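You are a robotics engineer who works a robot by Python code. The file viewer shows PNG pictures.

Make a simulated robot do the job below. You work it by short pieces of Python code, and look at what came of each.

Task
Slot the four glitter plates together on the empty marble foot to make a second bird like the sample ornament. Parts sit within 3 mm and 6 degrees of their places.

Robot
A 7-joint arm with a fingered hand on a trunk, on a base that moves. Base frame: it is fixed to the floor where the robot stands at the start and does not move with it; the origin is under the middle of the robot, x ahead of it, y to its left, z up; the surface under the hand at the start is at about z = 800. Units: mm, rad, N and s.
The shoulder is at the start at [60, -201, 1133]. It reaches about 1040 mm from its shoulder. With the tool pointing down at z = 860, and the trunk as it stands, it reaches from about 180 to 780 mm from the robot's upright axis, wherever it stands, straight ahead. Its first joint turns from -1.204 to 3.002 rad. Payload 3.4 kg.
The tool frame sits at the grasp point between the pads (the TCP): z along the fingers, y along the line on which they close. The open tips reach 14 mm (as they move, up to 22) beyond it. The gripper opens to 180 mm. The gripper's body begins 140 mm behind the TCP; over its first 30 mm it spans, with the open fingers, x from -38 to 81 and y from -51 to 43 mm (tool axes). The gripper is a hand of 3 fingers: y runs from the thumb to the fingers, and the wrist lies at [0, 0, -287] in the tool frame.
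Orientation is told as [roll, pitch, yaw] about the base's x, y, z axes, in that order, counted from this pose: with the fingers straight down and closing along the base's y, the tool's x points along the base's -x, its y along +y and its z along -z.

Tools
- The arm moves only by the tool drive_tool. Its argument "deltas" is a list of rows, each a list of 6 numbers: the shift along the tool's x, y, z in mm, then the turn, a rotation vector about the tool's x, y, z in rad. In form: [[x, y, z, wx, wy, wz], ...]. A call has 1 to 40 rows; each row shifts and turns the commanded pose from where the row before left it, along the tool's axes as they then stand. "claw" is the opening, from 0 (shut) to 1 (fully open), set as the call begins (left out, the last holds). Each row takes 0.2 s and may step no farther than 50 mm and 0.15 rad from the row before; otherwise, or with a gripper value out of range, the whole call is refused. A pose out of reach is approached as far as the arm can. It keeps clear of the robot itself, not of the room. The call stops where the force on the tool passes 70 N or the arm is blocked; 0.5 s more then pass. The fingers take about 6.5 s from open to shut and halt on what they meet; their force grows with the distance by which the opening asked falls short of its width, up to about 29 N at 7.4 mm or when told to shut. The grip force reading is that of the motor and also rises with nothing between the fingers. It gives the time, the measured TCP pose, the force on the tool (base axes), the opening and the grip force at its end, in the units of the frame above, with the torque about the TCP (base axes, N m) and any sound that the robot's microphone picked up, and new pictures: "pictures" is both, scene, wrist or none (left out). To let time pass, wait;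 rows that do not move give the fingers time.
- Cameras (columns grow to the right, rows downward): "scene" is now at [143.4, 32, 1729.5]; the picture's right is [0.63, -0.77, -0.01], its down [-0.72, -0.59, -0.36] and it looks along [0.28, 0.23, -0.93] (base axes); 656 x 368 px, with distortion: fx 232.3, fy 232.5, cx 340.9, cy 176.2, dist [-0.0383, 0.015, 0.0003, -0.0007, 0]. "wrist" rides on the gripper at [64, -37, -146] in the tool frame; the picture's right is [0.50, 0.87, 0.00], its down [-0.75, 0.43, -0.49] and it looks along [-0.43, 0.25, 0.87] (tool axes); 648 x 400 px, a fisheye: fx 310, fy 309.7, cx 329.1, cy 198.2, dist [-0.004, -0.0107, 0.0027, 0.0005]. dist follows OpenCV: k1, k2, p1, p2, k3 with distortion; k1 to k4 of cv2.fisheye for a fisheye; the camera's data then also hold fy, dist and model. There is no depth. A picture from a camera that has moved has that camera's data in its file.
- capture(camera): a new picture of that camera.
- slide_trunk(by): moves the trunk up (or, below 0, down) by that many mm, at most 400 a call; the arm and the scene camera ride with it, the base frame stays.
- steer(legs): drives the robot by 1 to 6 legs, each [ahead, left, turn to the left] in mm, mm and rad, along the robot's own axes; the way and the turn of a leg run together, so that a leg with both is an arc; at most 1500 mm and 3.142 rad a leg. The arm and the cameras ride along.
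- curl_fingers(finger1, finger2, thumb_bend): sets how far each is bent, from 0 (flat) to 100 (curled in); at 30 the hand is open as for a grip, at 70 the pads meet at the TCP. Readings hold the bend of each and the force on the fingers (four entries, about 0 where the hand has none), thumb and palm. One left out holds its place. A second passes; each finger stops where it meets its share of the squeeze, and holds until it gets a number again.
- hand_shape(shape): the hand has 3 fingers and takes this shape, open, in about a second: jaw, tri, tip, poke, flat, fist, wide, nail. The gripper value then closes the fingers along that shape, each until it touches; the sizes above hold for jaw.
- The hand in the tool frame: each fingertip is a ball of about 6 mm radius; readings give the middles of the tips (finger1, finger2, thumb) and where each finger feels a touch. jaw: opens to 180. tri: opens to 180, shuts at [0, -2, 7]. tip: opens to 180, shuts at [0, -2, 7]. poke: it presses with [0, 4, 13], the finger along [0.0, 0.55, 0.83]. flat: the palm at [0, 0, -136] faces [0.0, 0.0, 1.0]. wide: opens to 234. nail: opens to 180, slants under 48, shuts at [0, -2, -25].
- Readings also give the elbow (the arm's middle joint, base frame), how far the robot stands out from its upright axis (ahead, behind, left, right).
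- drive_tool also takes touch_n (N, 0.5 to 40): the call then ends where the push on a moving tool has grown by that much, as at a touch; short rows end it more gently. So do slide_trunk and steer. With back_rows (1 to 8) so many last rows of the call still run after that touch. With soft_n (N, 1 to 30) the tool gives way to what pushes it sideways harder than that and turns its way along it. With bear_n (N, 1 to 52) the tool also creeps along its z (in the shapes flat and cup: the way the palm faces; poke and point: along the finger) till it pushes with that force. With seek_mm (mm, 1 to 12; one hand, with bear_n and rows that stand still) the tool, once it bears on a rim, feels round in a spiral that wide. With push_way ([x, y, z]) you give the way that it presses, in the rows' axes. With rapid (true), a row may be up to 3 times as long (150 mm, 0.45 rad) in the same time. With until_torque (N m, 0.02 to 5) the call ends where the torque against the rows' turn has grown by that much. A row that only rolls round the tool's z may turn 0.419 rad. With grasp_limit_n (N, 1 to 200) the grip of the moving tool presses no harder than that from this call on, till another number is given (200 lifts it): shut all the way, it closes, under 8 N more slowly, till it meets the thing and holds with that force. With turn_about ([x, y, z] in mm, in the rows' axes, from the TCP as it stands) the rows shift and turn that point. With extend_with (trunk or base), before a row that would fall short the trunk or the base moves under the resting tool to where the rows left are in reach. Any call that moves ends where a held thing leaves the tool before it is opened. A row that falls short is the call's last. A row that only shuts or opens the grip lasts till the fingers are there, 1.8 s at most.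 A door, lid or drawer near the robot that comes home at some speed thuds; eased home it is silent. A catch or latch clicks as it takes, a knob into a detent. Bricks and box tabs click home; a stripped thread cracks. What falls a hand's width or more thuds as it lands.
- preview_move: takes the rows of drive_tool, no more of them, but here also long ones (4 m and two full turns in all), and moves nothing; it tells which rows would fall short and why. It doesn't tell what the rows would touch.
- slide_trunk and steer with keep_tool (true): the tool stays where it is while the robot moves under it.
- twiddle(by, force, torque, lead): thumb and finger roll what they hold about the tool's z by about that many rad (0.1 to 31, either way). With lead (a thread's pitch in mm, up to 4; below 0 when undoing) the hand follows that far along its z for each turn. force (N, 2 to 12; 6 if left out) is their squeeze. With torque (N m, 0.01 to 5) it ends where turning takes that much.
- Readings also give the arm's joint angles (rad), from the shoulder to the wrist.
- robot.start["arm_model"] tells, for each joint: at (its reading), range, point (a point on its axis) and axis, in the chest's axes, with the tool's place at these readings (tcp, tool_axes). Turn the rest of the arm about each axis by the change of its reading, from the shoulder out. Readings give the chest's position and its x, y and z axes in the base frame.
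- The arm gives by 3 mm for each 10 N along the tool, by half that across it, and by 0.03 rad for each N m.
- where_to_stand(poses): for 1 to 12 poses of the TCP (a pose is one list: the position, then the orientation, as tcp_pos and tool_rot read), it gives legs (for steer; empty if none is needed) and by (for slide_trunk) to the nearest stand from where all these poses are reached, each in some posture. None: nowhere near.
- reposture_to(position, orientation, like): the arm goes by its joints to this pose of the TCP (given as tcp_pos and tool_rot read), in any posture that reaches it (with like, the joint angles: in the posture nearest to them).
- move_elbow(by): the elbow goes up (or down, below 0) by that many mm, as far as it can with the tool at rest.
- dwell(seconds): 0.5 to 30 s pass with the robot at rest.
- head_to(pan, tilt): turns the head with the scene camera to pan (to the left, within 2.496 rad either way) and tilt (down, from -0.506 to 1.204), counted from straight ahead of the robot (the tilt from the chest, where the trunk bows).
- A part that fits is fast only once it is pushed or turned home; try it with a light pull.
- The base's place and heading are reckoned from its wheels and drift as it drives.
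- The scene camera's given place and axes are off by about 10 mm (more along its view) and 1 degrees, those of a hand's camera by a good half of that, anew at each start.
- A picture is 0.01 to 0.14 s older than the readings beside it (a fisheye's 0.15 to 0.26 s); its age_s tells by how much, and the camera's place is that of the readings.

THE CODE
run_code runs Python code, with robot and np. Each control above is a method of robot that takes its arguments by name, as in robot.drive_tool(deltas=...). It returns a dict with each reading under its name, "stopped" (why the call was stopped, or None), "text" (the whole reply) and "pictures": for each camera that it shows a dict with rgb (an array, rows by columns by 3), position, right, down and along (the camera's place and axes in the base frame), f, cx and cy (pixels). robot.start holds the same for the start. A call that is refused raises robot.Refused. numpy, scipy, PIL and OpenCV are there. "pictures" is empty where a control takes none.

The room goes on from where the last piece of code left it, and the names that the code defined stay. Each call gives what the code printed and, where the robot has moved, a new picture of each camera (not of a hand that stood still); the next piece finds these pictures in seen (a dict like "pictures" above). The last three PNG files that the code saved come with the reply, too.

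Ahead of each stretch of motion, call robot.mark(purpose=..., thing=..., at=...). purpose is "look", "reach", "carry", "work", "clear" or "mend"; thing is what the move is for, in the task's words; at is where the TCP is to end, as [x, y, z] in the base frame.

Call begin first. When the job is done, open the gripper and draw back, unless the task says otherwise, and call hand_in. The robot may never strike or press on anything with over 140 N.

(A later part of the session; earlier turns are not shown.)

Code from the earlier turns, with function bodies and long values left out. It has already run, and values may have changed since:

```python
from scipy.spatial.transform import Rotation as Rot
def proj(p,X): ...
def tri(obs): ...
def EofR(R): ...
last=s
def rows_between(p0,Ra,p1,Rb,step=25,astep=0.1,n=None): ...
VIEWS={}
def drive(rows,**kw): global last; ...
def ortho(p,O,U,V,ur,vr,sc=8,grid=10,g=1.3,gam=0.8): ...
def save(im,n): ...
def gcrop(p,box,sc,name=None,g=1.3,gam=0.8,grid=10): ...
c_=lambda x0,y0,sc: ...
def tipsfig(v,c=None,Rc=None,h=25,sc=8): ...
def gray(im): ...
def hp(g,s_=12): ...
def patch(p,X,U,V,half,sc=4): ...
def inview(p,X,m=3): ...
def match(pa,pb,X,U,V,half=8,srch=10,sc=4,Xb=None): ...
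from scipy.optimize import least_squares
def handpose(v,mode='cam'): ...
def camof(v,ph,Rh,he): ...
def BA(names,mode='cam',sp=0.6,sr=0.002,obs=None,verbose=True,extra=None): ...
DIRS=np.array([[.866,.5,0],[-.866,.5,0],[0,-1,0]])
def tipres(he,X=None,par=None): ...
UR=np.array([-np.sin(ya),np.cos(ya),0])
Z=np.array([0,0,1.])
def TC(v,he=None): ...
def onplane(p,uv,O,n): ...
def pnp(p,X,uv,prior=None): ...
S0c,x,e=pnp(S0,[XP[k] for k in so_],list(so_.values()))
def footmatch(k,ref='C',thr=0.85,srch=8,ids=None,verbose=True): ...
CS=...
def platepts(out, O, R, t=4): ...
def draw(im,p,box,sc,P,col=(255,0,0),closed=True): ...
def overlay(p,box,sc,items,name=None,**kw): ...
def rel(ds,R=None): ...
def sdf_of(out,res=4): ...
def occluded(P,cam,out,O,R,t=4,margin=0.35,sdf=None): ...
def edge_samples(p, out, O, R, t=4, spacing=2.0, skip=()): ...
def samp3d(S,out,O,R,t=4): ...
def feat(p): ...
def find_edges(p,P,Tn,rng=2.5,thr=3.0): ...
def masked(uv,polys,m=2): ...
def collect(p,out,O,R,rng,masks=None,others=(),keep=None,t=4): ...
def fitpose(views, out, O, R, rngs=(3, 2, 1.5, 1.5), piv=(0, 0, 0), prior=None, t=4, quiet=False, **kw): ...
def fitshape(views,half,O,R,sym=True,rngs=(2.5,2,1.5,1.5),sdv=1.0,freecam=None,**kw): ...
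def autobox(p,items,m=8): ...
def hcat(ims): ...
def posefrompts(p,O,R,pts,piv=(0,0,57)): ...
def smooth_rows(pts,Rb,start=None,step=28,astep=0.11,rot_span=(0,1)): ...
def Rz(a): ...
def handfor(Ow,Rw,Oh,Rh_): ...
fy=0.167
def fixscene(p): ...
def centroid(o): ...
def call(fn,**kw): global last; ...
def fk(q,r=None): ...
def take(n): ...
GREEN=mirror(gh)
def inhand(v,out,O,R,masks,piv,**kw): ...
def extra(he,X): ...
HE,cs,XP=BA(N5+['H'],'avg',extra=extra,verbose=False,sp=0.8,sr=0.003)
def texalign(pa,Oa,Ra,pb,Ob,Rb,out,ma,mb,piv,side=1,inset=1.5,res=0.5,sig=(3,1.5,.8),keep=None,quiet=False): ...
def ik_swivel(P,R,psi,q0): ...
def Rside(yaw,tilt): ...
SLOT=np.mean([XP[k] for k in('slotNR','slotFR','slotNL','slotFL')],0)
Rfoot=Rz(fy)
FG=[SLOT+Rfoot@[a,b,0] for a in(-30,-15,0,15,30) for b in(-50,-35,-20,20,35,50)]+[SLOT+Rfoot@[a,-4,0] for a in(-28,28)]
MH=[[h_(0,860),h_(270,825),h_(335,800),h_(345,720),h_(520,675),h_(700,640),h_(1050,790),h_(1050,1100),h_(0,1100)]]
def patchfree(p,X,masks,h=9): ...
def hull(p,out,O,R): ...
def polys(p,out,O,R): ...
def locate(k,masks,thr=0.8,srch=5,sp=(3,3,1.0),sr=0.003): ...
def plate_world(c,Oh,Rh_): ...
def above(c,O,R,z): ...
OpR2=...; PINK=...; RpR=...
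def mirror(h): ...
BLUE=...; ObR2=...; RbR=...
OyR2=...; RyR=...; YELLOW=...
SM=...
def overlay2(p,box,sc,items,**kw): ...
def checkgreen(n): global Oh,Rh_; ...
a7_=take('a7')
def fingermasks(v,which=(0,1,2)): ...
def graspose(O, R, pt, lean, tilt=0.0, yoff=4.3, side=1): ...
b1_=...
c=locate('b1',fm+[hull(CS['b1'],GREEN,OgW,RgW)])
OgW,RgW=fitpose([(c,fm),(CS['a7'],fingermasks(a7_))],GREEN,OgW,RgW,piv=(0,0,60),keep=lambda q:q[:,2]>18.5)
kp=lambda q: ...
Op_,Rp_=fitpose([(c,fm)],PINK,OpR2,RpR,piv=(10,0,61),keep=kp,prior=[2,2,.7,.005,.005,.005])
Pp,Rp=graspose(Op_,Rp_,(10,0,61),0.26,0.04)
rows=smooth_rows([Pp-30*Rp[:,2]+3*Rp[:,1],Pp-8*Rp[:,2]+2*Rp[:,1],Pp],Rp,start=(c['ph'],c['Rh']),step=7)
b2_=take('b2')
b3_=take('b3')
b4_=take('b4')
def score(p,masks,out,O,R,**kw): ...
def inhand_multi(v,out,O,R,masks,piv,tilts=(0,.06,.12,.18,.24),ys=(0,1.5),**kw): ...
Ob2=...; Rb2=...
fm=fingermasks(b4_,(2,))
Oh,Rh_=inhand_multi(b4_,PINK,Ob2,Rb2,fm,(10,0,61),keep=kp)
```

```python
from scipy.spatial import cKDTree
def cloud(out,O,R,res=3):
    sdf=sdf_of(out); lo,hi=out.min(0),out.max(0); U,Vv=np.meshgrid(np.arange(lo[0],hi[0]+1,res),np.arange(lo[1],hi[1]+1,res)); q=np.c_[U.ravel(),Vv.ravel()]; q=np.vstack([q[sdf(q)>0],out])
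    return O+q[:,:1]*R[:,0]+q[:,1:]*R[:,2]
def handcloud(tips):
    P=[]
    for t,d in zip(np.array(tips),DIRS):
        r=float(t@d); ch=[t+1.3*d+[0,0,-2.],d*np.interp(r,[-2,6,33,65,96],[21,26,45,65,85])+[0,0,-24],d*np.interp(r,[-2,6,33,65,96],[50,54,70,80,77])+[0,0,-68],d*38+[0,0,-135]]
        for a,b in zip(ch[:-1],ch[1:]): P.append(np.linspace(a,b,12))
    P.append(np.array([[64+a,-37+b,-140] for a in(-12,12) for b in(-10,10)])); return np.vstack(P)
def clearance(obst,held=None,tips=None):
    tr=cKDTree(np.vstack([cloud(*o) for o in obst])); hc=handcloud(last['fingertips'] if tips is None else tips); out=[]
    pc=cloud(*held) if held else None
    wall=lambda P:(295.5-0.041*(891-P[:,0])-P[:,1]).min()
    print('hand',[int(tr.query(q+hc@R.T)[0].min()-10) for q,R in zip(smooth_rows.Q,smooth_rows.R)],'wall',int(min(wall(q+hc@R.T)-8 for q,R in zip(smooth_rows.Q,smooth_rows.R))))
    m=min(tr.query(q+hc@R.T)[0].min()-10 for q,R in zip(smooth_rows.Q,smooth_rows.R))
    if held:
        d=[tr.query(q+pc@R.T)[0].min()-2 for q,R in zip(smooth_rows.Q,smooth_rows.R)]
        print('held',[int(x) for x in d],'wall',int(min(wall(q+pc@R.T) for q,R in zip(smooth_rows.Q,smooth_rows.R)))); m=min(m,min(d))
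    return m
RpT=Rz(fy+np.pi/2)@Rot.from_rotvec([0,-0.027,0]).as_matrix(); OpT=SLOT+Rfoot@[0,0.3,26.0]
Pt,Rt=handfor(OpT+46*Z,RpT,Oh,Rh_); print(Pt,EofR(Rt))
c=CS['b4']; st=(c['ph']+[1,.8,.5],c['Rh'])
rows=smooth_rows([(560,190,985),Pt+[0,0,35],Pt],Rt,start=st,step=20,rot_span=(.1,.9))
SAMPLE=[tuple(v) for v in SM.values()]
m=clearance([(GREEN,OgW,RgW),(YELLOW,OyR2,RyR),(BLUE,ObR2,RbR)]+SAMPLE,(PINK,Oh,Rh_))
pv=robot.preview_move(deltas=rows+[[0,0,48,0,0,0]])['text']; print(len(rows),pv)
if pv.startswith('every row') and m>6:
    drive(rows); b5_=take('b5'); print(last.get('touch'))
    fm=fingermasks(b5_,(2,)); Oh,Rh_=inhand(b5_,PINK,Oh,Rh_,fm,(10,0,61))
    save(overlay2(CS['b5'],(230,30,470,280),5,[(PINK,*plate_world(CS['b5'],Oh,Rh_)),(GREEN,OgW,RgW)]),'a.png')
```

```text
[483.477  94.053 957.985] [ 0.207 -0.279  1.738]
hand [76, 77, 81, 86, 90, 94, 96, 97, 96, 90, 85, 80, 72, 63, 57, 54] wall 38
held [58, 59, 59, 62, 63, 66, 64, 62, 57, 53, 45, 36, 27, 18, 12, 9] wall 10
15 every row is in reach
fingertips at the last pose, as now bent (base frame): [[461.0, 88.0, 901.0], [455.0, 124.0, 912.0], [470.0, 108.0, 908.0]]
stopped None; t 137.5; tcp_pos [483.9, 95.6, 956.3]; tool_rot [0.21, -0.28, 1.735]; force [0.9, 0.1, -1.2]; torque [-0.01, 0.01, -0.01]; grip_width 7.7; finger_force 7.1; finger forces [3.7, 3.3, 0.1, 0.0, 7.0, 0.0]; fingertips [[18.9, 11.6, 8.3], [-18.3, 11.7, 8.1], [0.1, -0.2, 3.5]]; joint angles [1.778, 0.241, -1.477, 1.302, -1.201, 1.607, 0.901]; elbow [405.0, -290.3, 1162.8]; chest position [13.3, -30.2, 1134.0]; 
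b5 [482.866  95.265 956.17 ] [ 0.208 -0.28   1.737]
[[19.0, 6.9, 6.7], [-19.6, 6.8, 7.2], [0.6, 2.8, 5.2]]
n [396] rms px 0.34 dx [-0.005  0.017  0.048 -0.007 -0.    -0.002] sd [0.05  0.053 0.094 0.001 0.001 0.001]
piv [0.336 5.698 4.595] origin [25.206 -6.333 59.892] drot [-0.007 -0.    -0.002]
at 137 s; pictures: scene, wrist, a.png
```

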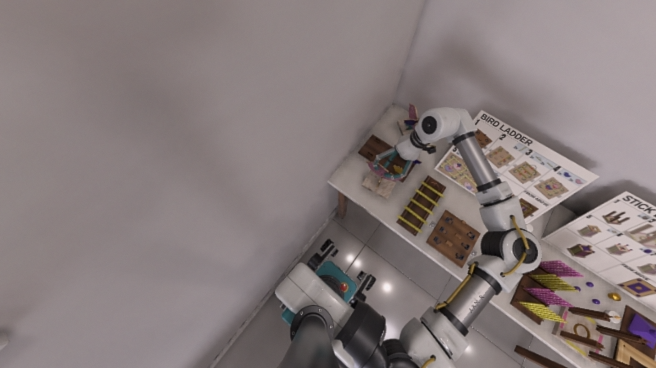

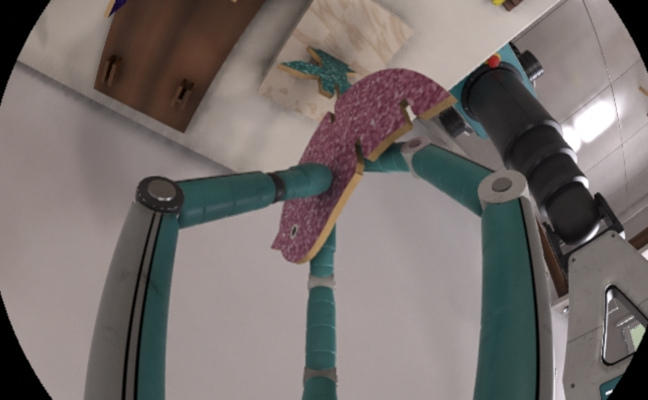

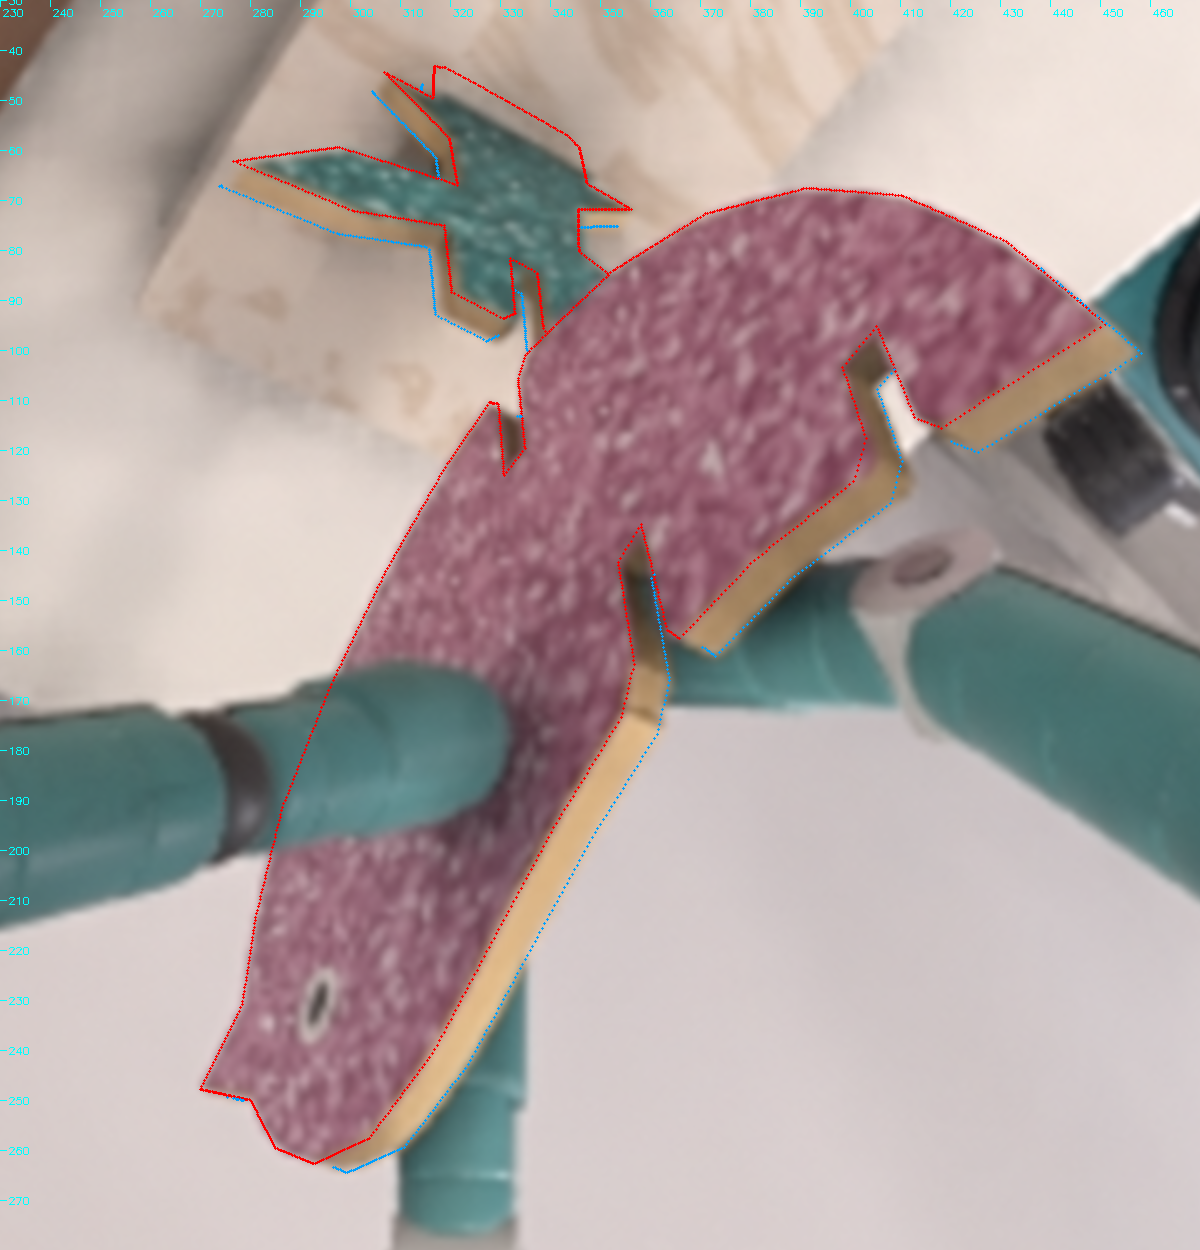

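```python
def locate2(k,statics,held=None,fm=None,thr=0.8,srch=5,sp=(2,2,.8),sr=0.003,bias=(1,.8,.5),rngs=(3,2,1.5)):
    v=VIEWS[k]; ph,Rh=handpose(v,'avg'); ph=ph+bias; fm=fingermasks(v) if fm is None else fm
    mk=lambda x:camof(v,ph+x[:3],Rot.from_rotvec(x[3:]).as_matrix()@Rh,HE); x=np.zeros(6); c0=mk(x)
    masks=list(fm)+sum([polys(c0,*s_[:3]) for s_ in statics],[])+(polys(TC(v),*held) if held else []); Xs=[];uvs=[]
    for X in FG:
        ref='H' if patchfree(CS['H'],X,MH) else 'C'
        if not patchfree(c0,X,masks,8): continue
        uv,sc_,d=match(CS[ref],c0,X,(1,0,0),(0,1,0),half=6,srch=srch)
        if sc_>thr: Xs.append(X);uvs.append(uv)
    Xs,uvs=np.array(Xs).reshape(-1,3),np.array(uvs).reshape(-1,2)
    for rng in rngs:
        c=mk(x); hw=[(held[0],*plate_world(c,held[1],held[2]))] if held else []
        dat=[collect(c,*s_[:3],rng,fm,others=hw+[o[:3] for o in statics if o is not s_],keep=s_[3] if len(s_)>3 else None) for s_ in statics]
        def f(x):
            c=mk(x); return np.concatenate([(proj(c,Xs)-uvs).ravel()/.3,x/np.r_[sp,[sr]*3]]+[np.sum((proj(c,samp3d(S,*s_[:3])[0])-e)*nv,1)*w/1.0 for s_,(S,e,nv,w) in zip(statics,dat) if len(S)])
        x=least_squares(f,x,loss='soft_l1',x_scale=[1,1,1,.003,.003,.003]).x
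    CS[k]=mk(x); print('locate',k,'patches',len(Xs),'med px',np.median(np.linalg.norm(proj(CS[k],Xs)-uvs,axis=1)).round(2) if len(Xs) else None,'edges',[len(d[0]) for d in dat],x[:3],x[3:]*1000); return CS[k]
kg=lambda q:q[:,2]>18.5
def checkpink(n,box=(270,40,400,150),sc=8):
    global Oh,Rh_
    v=VIEWS[n] if n in VIEWS else take(n); c=CS[n]
    gT=(GREEN,(OgW-c['ph'])@c['Rh'],c['Rh'].T@RgW)
    Oh,Rh_=inhand(v,PINK,Oh,Rh_,fingermasks(v,(2,)),(10,0,61),others=[gT])
    c=locate2(n,[(GREEN,OgW,RgW,kg)],(PINK,Oh,Rh_)); O,R=plate_world(c,Oh,Rh_)
    e=(O-OpT)@Rfoot; print('body rel. place (across, along, up)',e,'rot',Rot.from_matrix(R@RpT.T).as_rotvec()@Rfoot)
    save(overlay2(c,box,sc,[(PINK,O,R),(GREEN,OgW,RgW)]),'a.png'); return c,O,R
c,O,R=checkpink('b5')
o_,r_=fitpose([(c,fingermasks(b5_)),(CS['b1'],None),(CS['a7'],fingermasks(a7_))],GREEN,OgW,RgW,piv=(0,0,60),keep=kg,others=[(PINK,O,R)]); print((o_-SLOT)@Rfoot,(o_+r_@[0,0,82]-SLOT)@Rfoot)
```

```text
n [396] rms px 0.34 dx [-0.  0. -0.  0. -0.  0.] sd [0.05  0.054 0.093 0.001 0.001 0.001]
piv [0.336 5.699 4.595] origin [25.206 -6.333 59.892] drot [ 0. -0.  0.]
locate b5 patches 13 med px 0.14 edges [136] [ 0.668 -1.218  1.197] [1.886 0.46  1.545]
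body rel. place (across, along, up) [ 1.477  0.802 45.915] rot [ 0.003 -0.006 -0.002]
n [136, 160, 140] rms px 0.26 dx [-0.114 -0.023  0.006 -0.003  0.003  0.001] sd [0.046 0.023 0.082 0.001 0.002 0.001]
[ -0.438   0.018 -18.225] [-0.066 -0.136 63.774]
at 137 s; pictures: a.png
```

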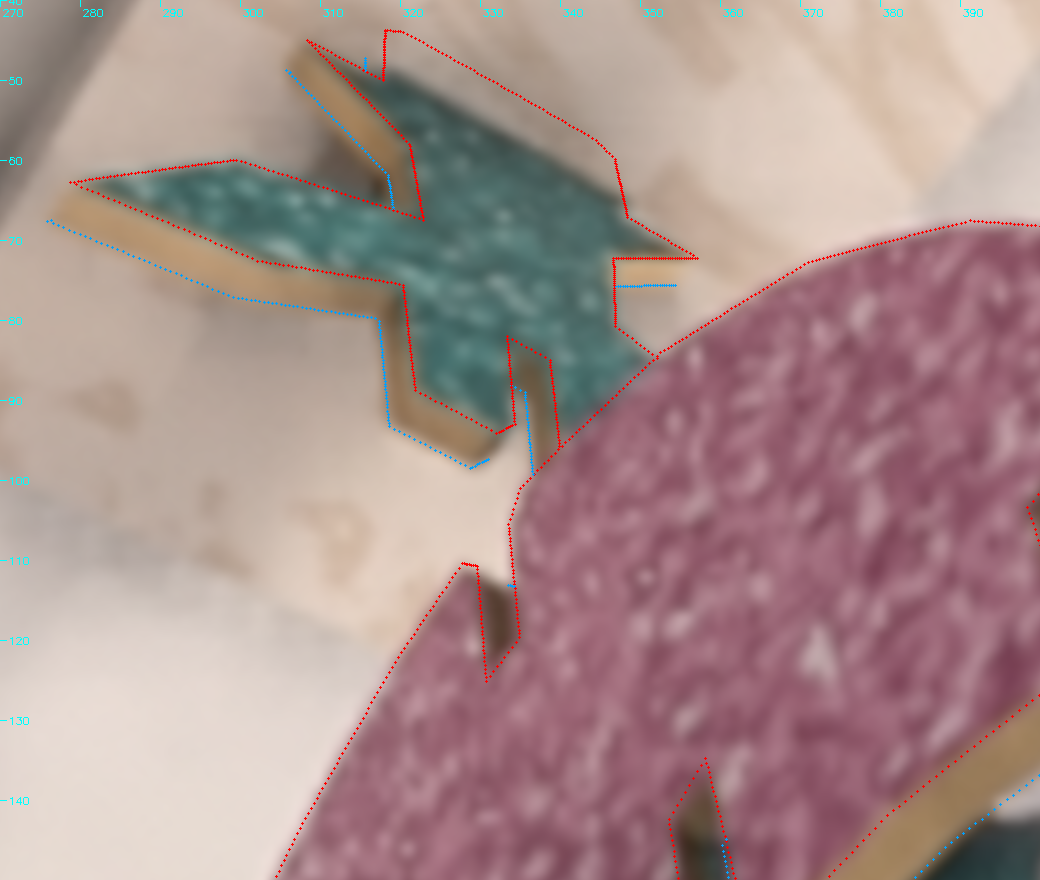

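```python
OgW,RgW=o_,r_
Pt,Rt=handfor(OpT+39*Z+Rfoot@[-.1,-.1,0],RpT,Oh,Rh_)
rows=rows_between(c['ph'],c['Rh'],Pt,Rt,n=3)+rel([-2*Z]*8,Rt)
drive(rows,touch_n=2)
c,O,R=checkpink('b6')
```

```text
stopped None; t 140.1; tcp_pos [483.4, 95.0, 933.2]; tool_rot [0.21, -0.28, 1.733]; force [0.2, -0.1, 0.7]; torque [0.0, 0.04, 0.0]; grip_width 7.7; finger_force 7.1; finger forces [3.7, 3.4, 0.1, 0.0, 7.1, 0.0]; fingertips [[18.9, 11.6, 8.3], [-18.3, 11.7, 8.1], [0.1, -0.2, 3.5]]; joint angles [1.747, 0.248, -1.491, 1.319, -1.223, 1.576, 0.897]; elbow [410.6, -294.2, 1150.7]; chest position [13.4, -30.3, 1134.0]; 
b6 [482.883  94.409 933.442] [ 0.209 -0.28   1.734]
n [380] rms px 0.34 dx [-0.016 -0.008 -0.015 -0.001  0.     0.   ] sd [0.051 0.054 0.094 0.001 0.001 0.001]
piv [0.355 5.688 4.604] origin [25.242 -6.414 59.878] drot [-0.001  0.     0.   ]
locate b6 patches 12 med px 0.24 edges [120] [-0.569 -0.551  0.193] [1.64  1.889 4.027]
body rel. place (across, along, up) [ 0.188  0.765 22.185] rot [ 0.003 -0.005 -0.001]
at 140 s; pictures: scene, wrist, a.png
```

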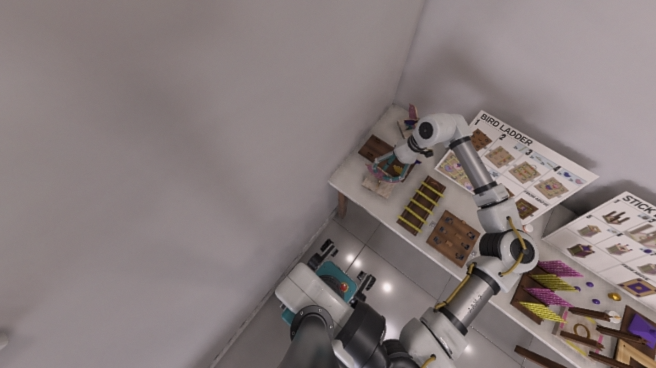

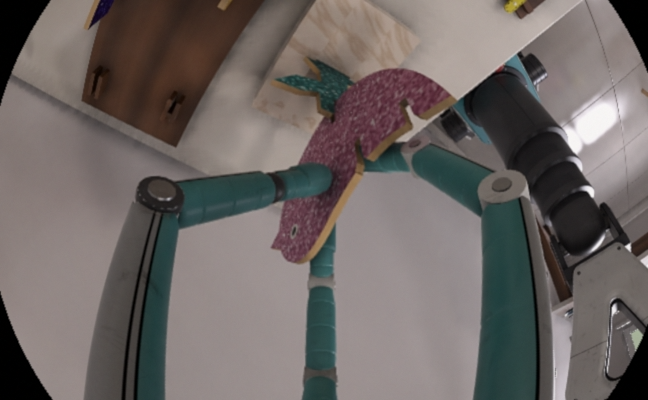

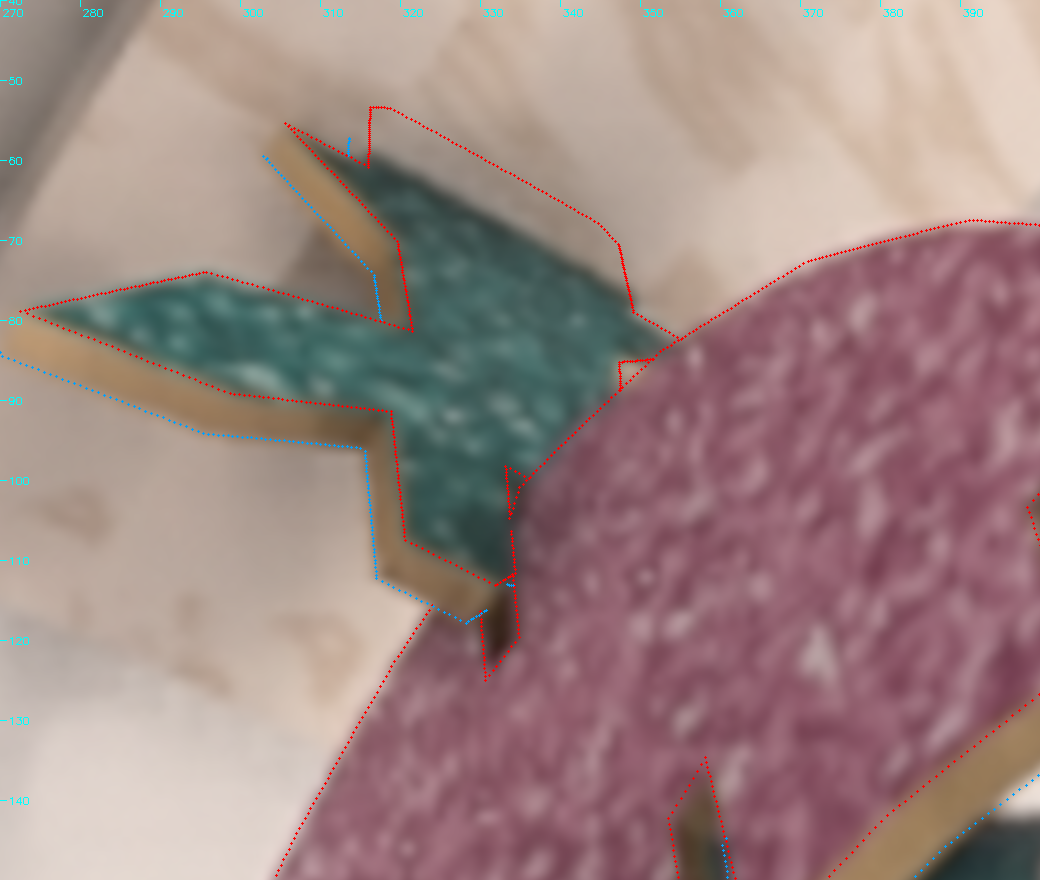

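```python
e=-Rfoot@[0.2,0.8,0]
drive(rel([e/2-1.2*Z]*2+[-1.5*Z]*12+[-0.8*Z]*6),touch_n=2.5)
c,O,R=checkpink('b7',box=(255,50,395,160))
```

```text
stopped stopped in row 20: the force on the tool changed by as much as was asked; the commanded pose now lies on the row's line, as far along as the tool got; t 144.8; tcp_pos [482.9, 93.5, 910.8]; tool_rot [0.21, -0.28, 1.733]; force [0.2, 0.0, 0.0]; torque [0.01, -0.03, -0.01]; grip_width 7.6; finger_force 7.6; finger forces [4.0, 3.5, 0.1, 0.0, 7.4, 0.0]; fingertips [[18.9, 11.6, 8.3], [-18.3, 11.7, 8.1], [0.1, -0.2, 3.5]]; joint angles [1.726, 0.257, -1.522, 1.332, -1.232, 1.539, 0.885]; elbow [408.3, -295.9, 1143.3]; chest position [11.7, -30.6, 1134.9]; 
b7 [481.906  93.26  910.971] [ 0.21  -0.279  1.735]
n [373] rms px 0.3 dx [ 0.097  0.123  0.256 -0.007  0.    -0.003] sd [0.05  0.052 0.091 0.001 0.001 0.001]
piv [0.197 5.856 4.412] origin [25.094 -6.655 59.591] drot [-0.007  0.    -0.003]
locate b7 patches 9 med px 0.28 edges [140] [ 0.356 -0.159  0.227] [-2.387  0.627  5.256]
body rel. place (across, along, up) [ 0.329 -0.207  0.046] rot [-0.002 -0.012 -0.003]
at 145 s; pictures: scene, wrist, a.png
```

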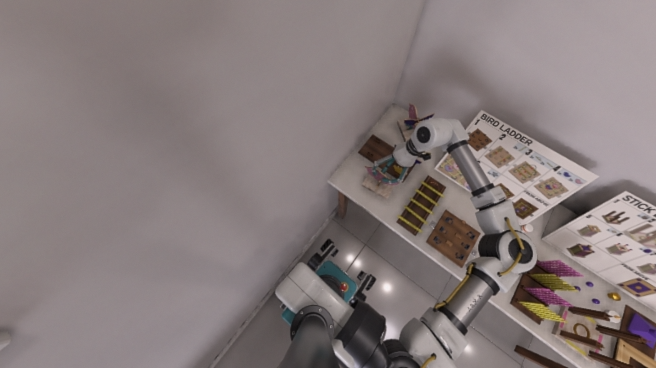

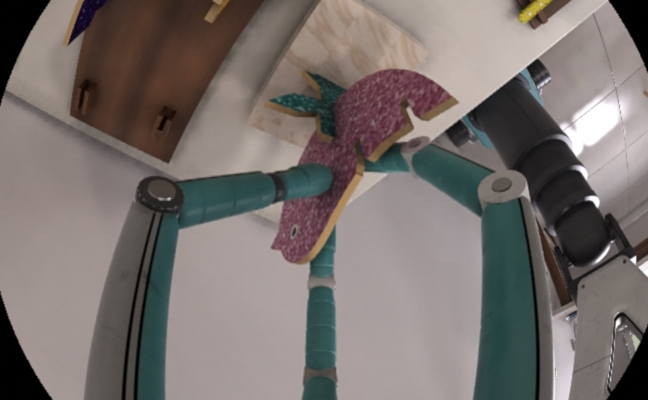

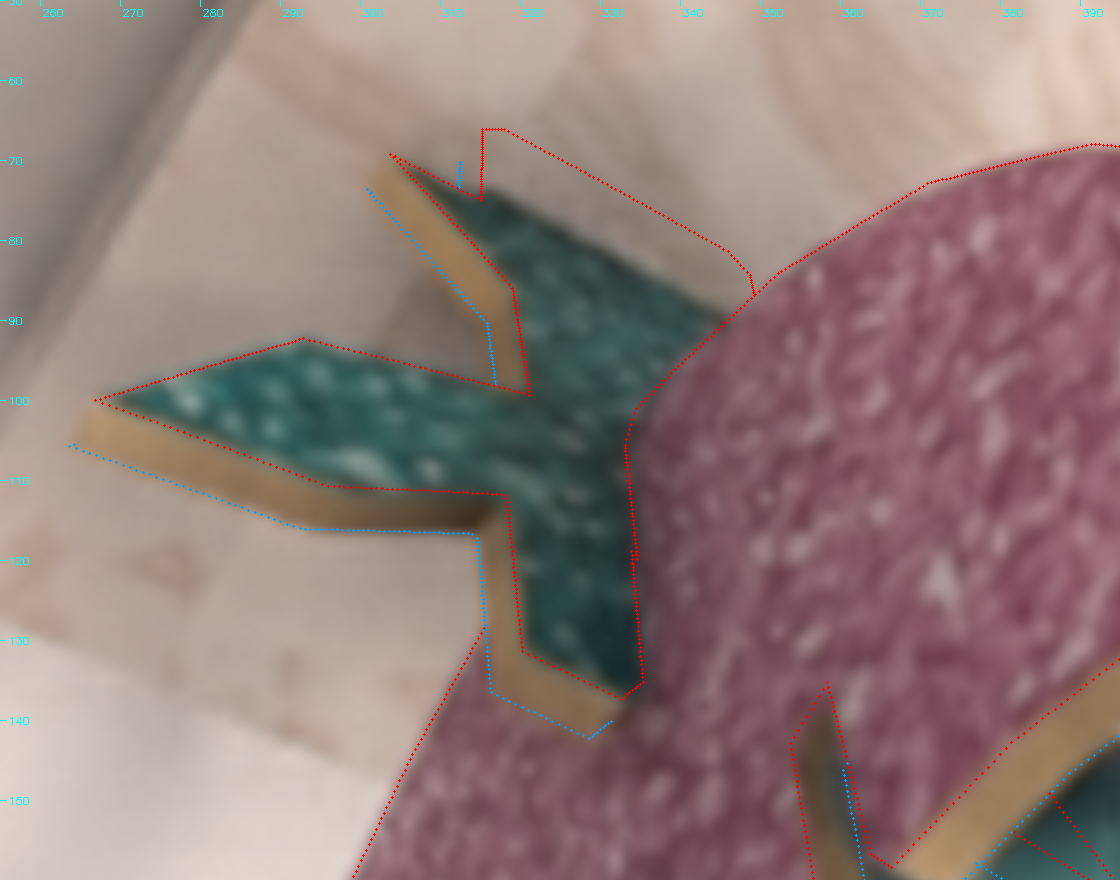

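```python
OpW,RpW=O,R
robot.mark(purpose='clear',thing='pink glitter plate (body)',at=[480,93,975])
drive([[0,0,0,0,0,0]],claw=0.25)
if max(last['finger forces'])<0.5:
    xf=Rfoot[:,0]
    drive(rel([-a*xf+b*Z for a,b in[(.5,2),(.8,4),(1,7),(1,10),(0,13),(0,13),(0,10),(0,5)]]))
    b8_=take('b8'); fm=fingermasks(b8_)
    c=locate2('b8',[(GREEN,OgW,RgW,kg)],(PINK,(OpW-CS['b8']['ph'])@CS['b8']['Rh'],CS['b8']['Rh'].T@RpW))
    OpW,RpW=fitpose([(c,fm)],PINK,OpW,RpW,piv=(0,0,20),others=[(GREEN,OgW,RgW)],rngs=(4,3,2,1.5))
    print('body rel. place',(OpW-OpT)@Rfoot,'rot',Rot.from_matrix(RpW@RpT.T).as_rotvec()@Rfoot)
    save(overlay2(c,(230,0,450,190),5,[(PINK,OpW,RpW),(GREEN,OgW,RgW)]),'a.png')
```

```text
stopped None; t 145.6; tcp_pos [483.0, 93.5, 910.6]; tool_rot [0.21, -0.28, 1.733]; force [-0.9, 0.3, -0.3]; torque [0.02, 0.0, 0.02]; grip_width 21.8; finger_force 0.0; finger forces [0.0, 0.0, 0.1, 0.0, 0.1, 0.0]; fingertips [[22.2, 13.1, 7.8], [-22.5, 13.9, 7.2], [-0.4, -3.5, 4.5]]; joint angles [1.726, 0.257, -1.522, 1.332, -1.232, 1.539, 0.887]; elbow [408.3, -295.9, 1143.3]; chest position [11.8, -30.6, 1134.9]; 
stopped None; t 147.8; tcp_pos [479.6, 94.9, 974.1]; tool_rot [0.21, -0.28, 1.733]; force [0.3, 0.0, 0.8]; torque [0.02, 0.01, 0.01]; grip_width 46.6; finger_force 0.1; finger forces [0.0, 0.0, 0.0, 0.0, 0.1, 0.0]; fingertips [[24.5, 14.2, 6.5], [-25.0, 15.0, 6.7], [0.1, -28.4, 7.1]]; joint angles [1.806, 0.241, -1.477, 1.307, -1.175, 1.618, 0.913]; elbow [405.7, -290.3, 1172.5]; chest position [11.8, -30.5, 1135.0]; 
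b8 [478.714  94.143 973.846] [ 0.209 -0.28   1.734]
locate b8 patches 4 med px 0.43 edges [92] [-0.962  2.707  0.764] [-22.453  -6.429   2.231]
n [234] rms px 0.51 dx [ 3.49   0.36   1.804  0.023 -0.031 -0.023] sd [0.415 0.16  0.51  0.001 0.006 0.002]
body rel. place [-0.489  3.869  1.957] rot [ 0.029  0.011 -0.025]
at 148 s; pictures: scene, wrist, a.png
```

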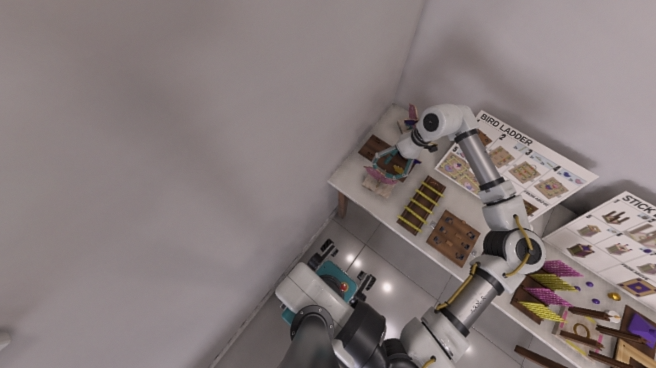

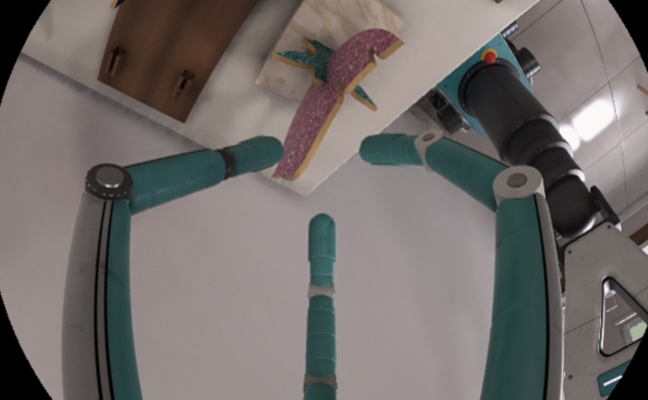

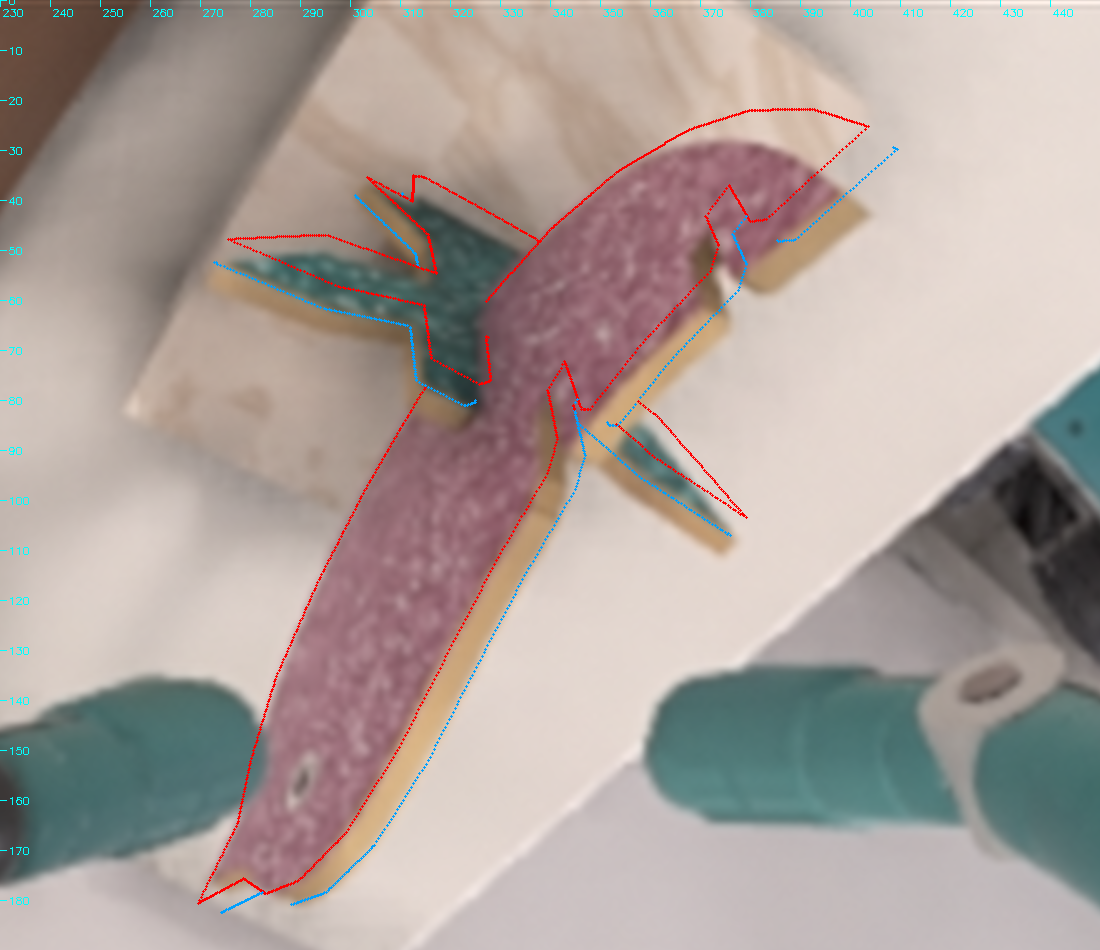

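```python
CS['b8']=camof(b8_,*handpose(b8_,'avg'),HE)
c=locate('b8',fm+polys(CS['b8'],PINK,OpT,RpT)+polys(CS['b8'],GREEN,OgW,RgW),sp=(1.2,1.2,.7))
e_=c_(230,0,5)
def rockfit(views,out,O,R,pivw,angs,others,keep=None,shifts=(0,),piv=(0,0,40),axis=None,prior=None):
    res=[]; ax=Rfoot[:,0] if axis is None else axis
    for a in angs:
        for s_ in shifts:
            Q=Rot.from_rotvec(ax*a).as_matrix(); O1,R1=pivw+Q@(O-pivw)+s_*Rfoot[:,1],Q@R
            O1,R1=fitpose(views,out,O1,R1,piv=piv,rngs=(3,2,1.5),quiet=True,prior=prior or [1.5,1.5,.7,.03,.03,.03],others=others,keep=keep)
            res.append((sum(score(p,m,out,O1,R1,others=others,keep=keep) for p,m in views),O1,R1))
    res.sort(key=lambda a:-a[0]); print('scores',[round(a[0]) for a in res])
    return fitpose(views,out,res[0][1],res[0][2],piv=piv,rngs=(1.5,1.5),others=others,keep=keep,prior=prior or [1.5,1.5,.7,.03,.03,.03])
OgT,RgT=SLOT-18.0*Z,Rz(fy+np.pi)
def rep(nm,O,R,OT,RT,out):
    cc=np.array([centroid(out)[1],0,centroid(out)[2]]); d=(O+R@cc-OT-RT@cc)@Rfoot; rv=Rot.from_matrix(R@RT.T).as_rotvec()@Rfoot
    print(nm,'origin off',((O-OT)@Rfoot).round(2),'centroid off',d.round(2),'|%.2f|'%np.linalg.norm(d),'rot deg',np.degrees(rv).round(2))
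OgW,RgW=rockfit([(c,fm)],GREEN,OgT,RgT,SLOT-10*Z,(0,-.03,-.06),[(PINK,OpT+[0,3,0],RpT)],kg); rep('stem',OgW,RgW,OgT,RgT,GREEN)
OpW,RpW=rockfit([(c,fm)],PINK,OpT,RpT,SLOT+15*Z,(0,-.03,-.06,-.09,-.12),[(GREEN,OgW,RgW)]); rep('body',OpW,RpW,OpT,RpT,PINK)
print(centroid(PINK),centroid(BLUE),centroid(YELLOW))
save(overlay2(c,(230,0,450,190),5,[(PINK,OpW,RpW),(GREEN,OgW,RgW)]),'a.png')
```

```text
locate b8 4 med px 0.15 [ 0.974  0.208 -0.263] [ 0.616 -0.668  4.738]
scores [121, 121, 121]
n [146] rms px 0.22 dx [-0.059  0.058  0.131  0.     0.001 -0.   ] sd [0.254 0.219 0.464 0.003 0.006 0.003]
stem origin off [ 0.01 -0.21  0.54] centroid off [-0.11  0.78  0.53] |0.95| rot deg [-1.27 -0.15 -0.17]
scores [232, 232, 232, 150, 138]
n [263] rms px 0.28 dx [ 0.014  0.009 -0.027 -0.    -0.    -0.   ] sd [0.142 0.085 0.246 0.001 0.002 0.001]
body origin off [-0.12  0.89 -0.36] centroid off [-0.31  3.52 -0.79] |3.62| rot deg [-3.17 -0.24 -0.07]
(np.float64(8111.05214786608), np.float64(7.703534791872554), np.float64(47.4961828324549)) (np.float64(4386.36604716913), np.float64(0.0), np.float64(29.61304752590732)) (np.float64(2491.80780849429), np.float64(-1.1976363024545275e-16), np.float64(35.03713679309612))
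at 148 s; pictures: a.png
```

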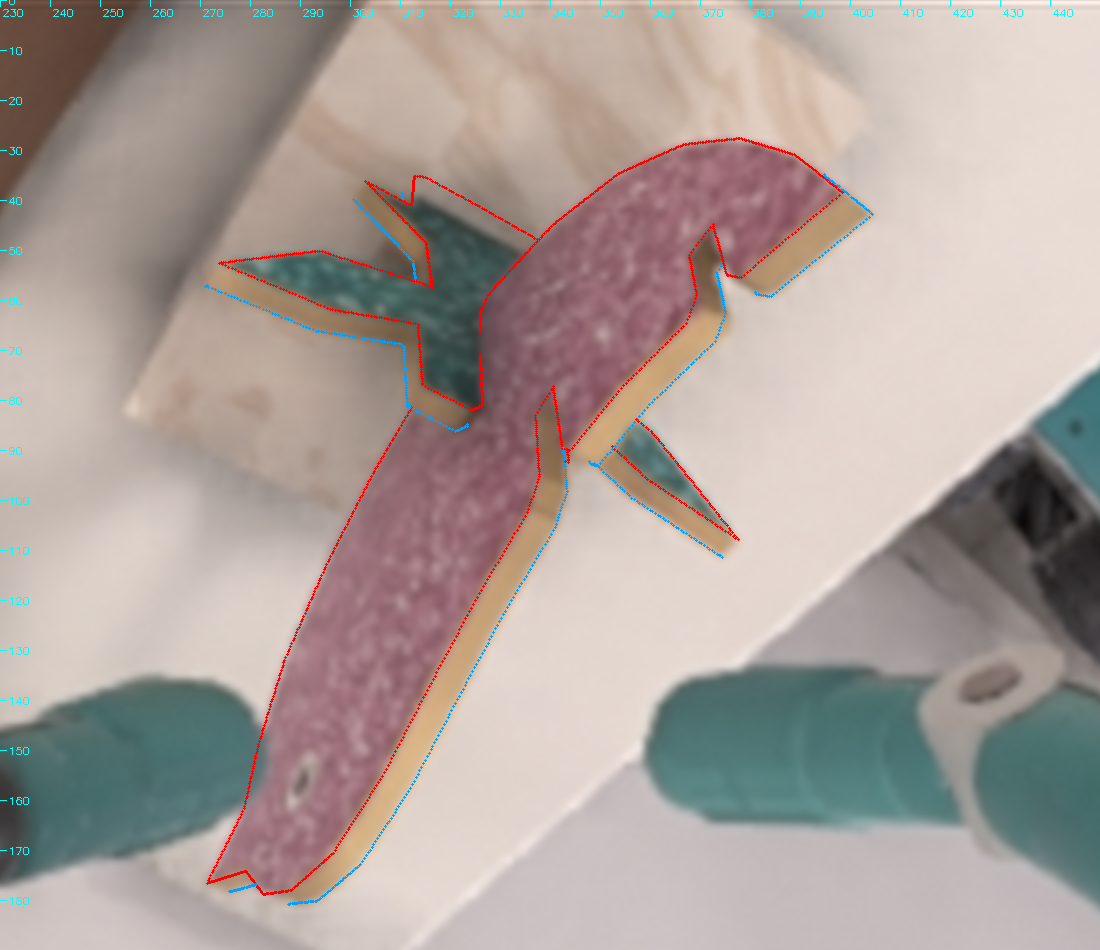

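```python
c=CS['b8']
gb=(42,0,41)
Pb,Rb=graspose(ObR2,RbR,gb,0.22,0.03); print(Pb,EofR(Rb))
pre=Pb+38*Z+3*Rb[:,1]
rows=smooth_rows([(560,100,985),pre+[-5,0,45],pre],Rb,start=(c['ph'],c['Rh']),step=25,astep=.12,rot_span=(0,.8))
BUILT=[(GREEN,OgW,RgW),(PINK,OpW,RpW)]
m=clearance(BUILT+[(YELLOW,OyR2,RyR),(BLUE,ObR2,RbR)]+SAMPLE)
Qs,Rs_=smooth_rows.Q,smooth_rows.R
smooth_rows([Pb],Rb,start=(pre,Rb),step=10); m2=clearance(SAMPLE+[(YELLOW,OyR2,RyR)])
pv=robot.preview_move(deltas=rows+rel([-38*Z],Rb))['text']; print(len(rows),pv)
print('poster',tri([(CS['W0'],(306,232)),(CS['A'],(181.5,121)),(CS['B'],(115.5,23))]),tri([(CS['W0'],(262,395)),(CS['S0'] if 'S0' in CS else S0c,(476,127))]))
if pv.startswith('every row') and m>5 and m2>12:
    robot.mark(purpose='reach',thing='blue glitter plate (wings)',at=[float(v) for v in Pb.round()])
    drive(rows); c1_=take('c1'); gcrop(c1_,(0,0,648,400),2,'a.png',grid=50)
    save(overlay2(CS['c1'],(250,0,480,220),5,[(BLUE,ObR2,RbR)]),'b.png')
```

```text
[654.613 109.206 853.201] [ 0.031 -0.225  1.62 ]
hand [33, 33, 33, 37, 47, 63, 81, 76, 68, 48, 32, 21, 15, 13] wall 127
hand [13, 12, 11, 10, 10, 11, 12] wall 127
13 every row is in reach
fingertips at the last pose, as now bent (base frame): [[638.0, 84.0, 842.0], [634.0, 133.0, 853.0], [678.0, 111.0, 846.0]]
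poster (array([702.411, -60.608, 801.329]), [0.59, 0.09, 0.99]) (array([ 846.701,  -50.743, 1017.994]), [5.93, 2.53])
at 148 s; pictures: scene, wrist
```

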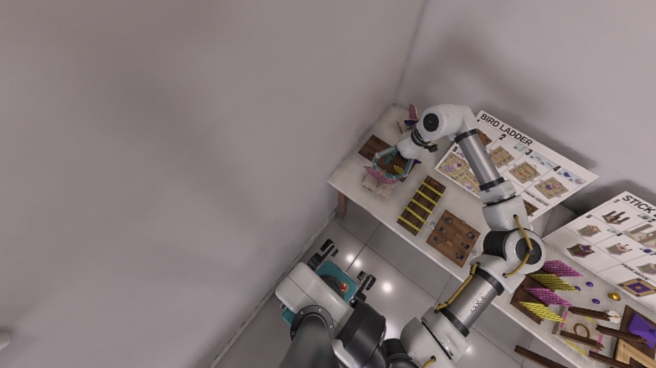

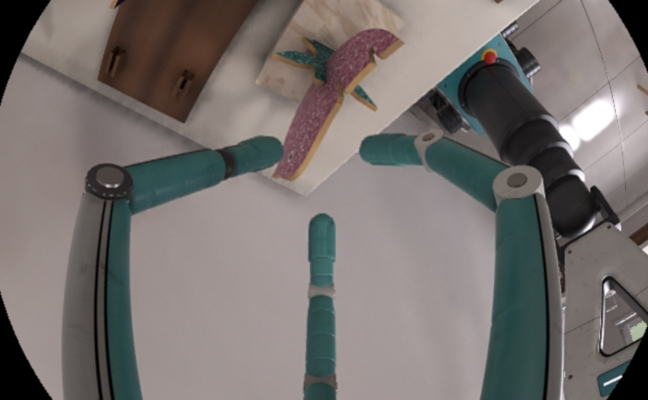

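```python
Pb,Rb=graspose(ObR2,RbR,gb,0.24,-0.02); print(Pb,EofR(Rb))
pre=Pb+36*Z+3.5*Rb[:,1]; t24=DIRS*24+[0,0,7]
smooth_rows([Pb],Rb,start=(pre,Rb),step=10); m2=clearance(SAMPLE+[(YELLOW,OyR2,RyR)],tips=t24)
rows=smooth_rows([(560,100,980),pre+[-15,0,35],pre],Rb,start=(c['ph'],c['Rh']),step=22,astep=.12,rot_span=(0,.7))
m=clearance(BUILT+[(YELLOW,OyR2,RyR),(BLUE,ObR2,RbR)]+SAMPLE,tips=t24)
pv=robot.preview_move(deltas=rows+rel([-38*Z],Rb))['text']; print(len(rows),pv)
if pv.startswith('every row') and m>5 and m2>12:
    robot.mark(purpose='reach',thing='blue glitter plate (wings)',at=[float(v) for v in Pb.round()])
    drive(rows,claw=0.2); c1_=take('c1'); gcrop(c1_,(0,0,648,400),2,'a.png',grid=50)
    save(overlay2(CS['c1'],(250,0,480,220),5,[(BLUE,ObR2,RbR)]),'b.png')
```

```text
[654.298 109.014 853.382] [-0.019 -0.245  1.62 ]
hand [20, 19, 18, 16, 16, 17, 18] wall 131
hand [31, 31, 30, 32, 38, 49, 63, 76, 70, 63, 57, 45, 36, 27, 20, 17] wall 130
15 every row is in reach
fingertips at the last pose, as now bent (base frame): [[637.0, 85.0, 839.0], [633.0, 133.0, 851.0], [678.0, 111.0, 846.0]]
stopped None; t 151.1; tcp_pos [651.1, 108.4, 889.4]; tool_rot [-0.015, -0.244, 1.621]; force [0.3, 0.5, -0.5]; torque [0.01, 0.02, -0.02]; grip_width 34.7; finger_force 0.0; finger forces [0.0, 0.0, 0.1, 0.0, 0.0, 0.1]; fingertips [[20.8, 11.8, 7.8], [-21.1, 11.9, 6.3], [0.3, -23.6, 7.6]]; joint angles [1.747, 0.084, -1.566, 0.855, -1.379, 1.431, 0.714]; elbow [415.2, -229.0, 1148.3]; chest position [14.1, -30.6, 1134.9]; 
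c1 [650.668 108.112 889.835] [-0.016 -0.243  1.621]
at 151 s; pictures: scene, wrist, a.png, b.png
```

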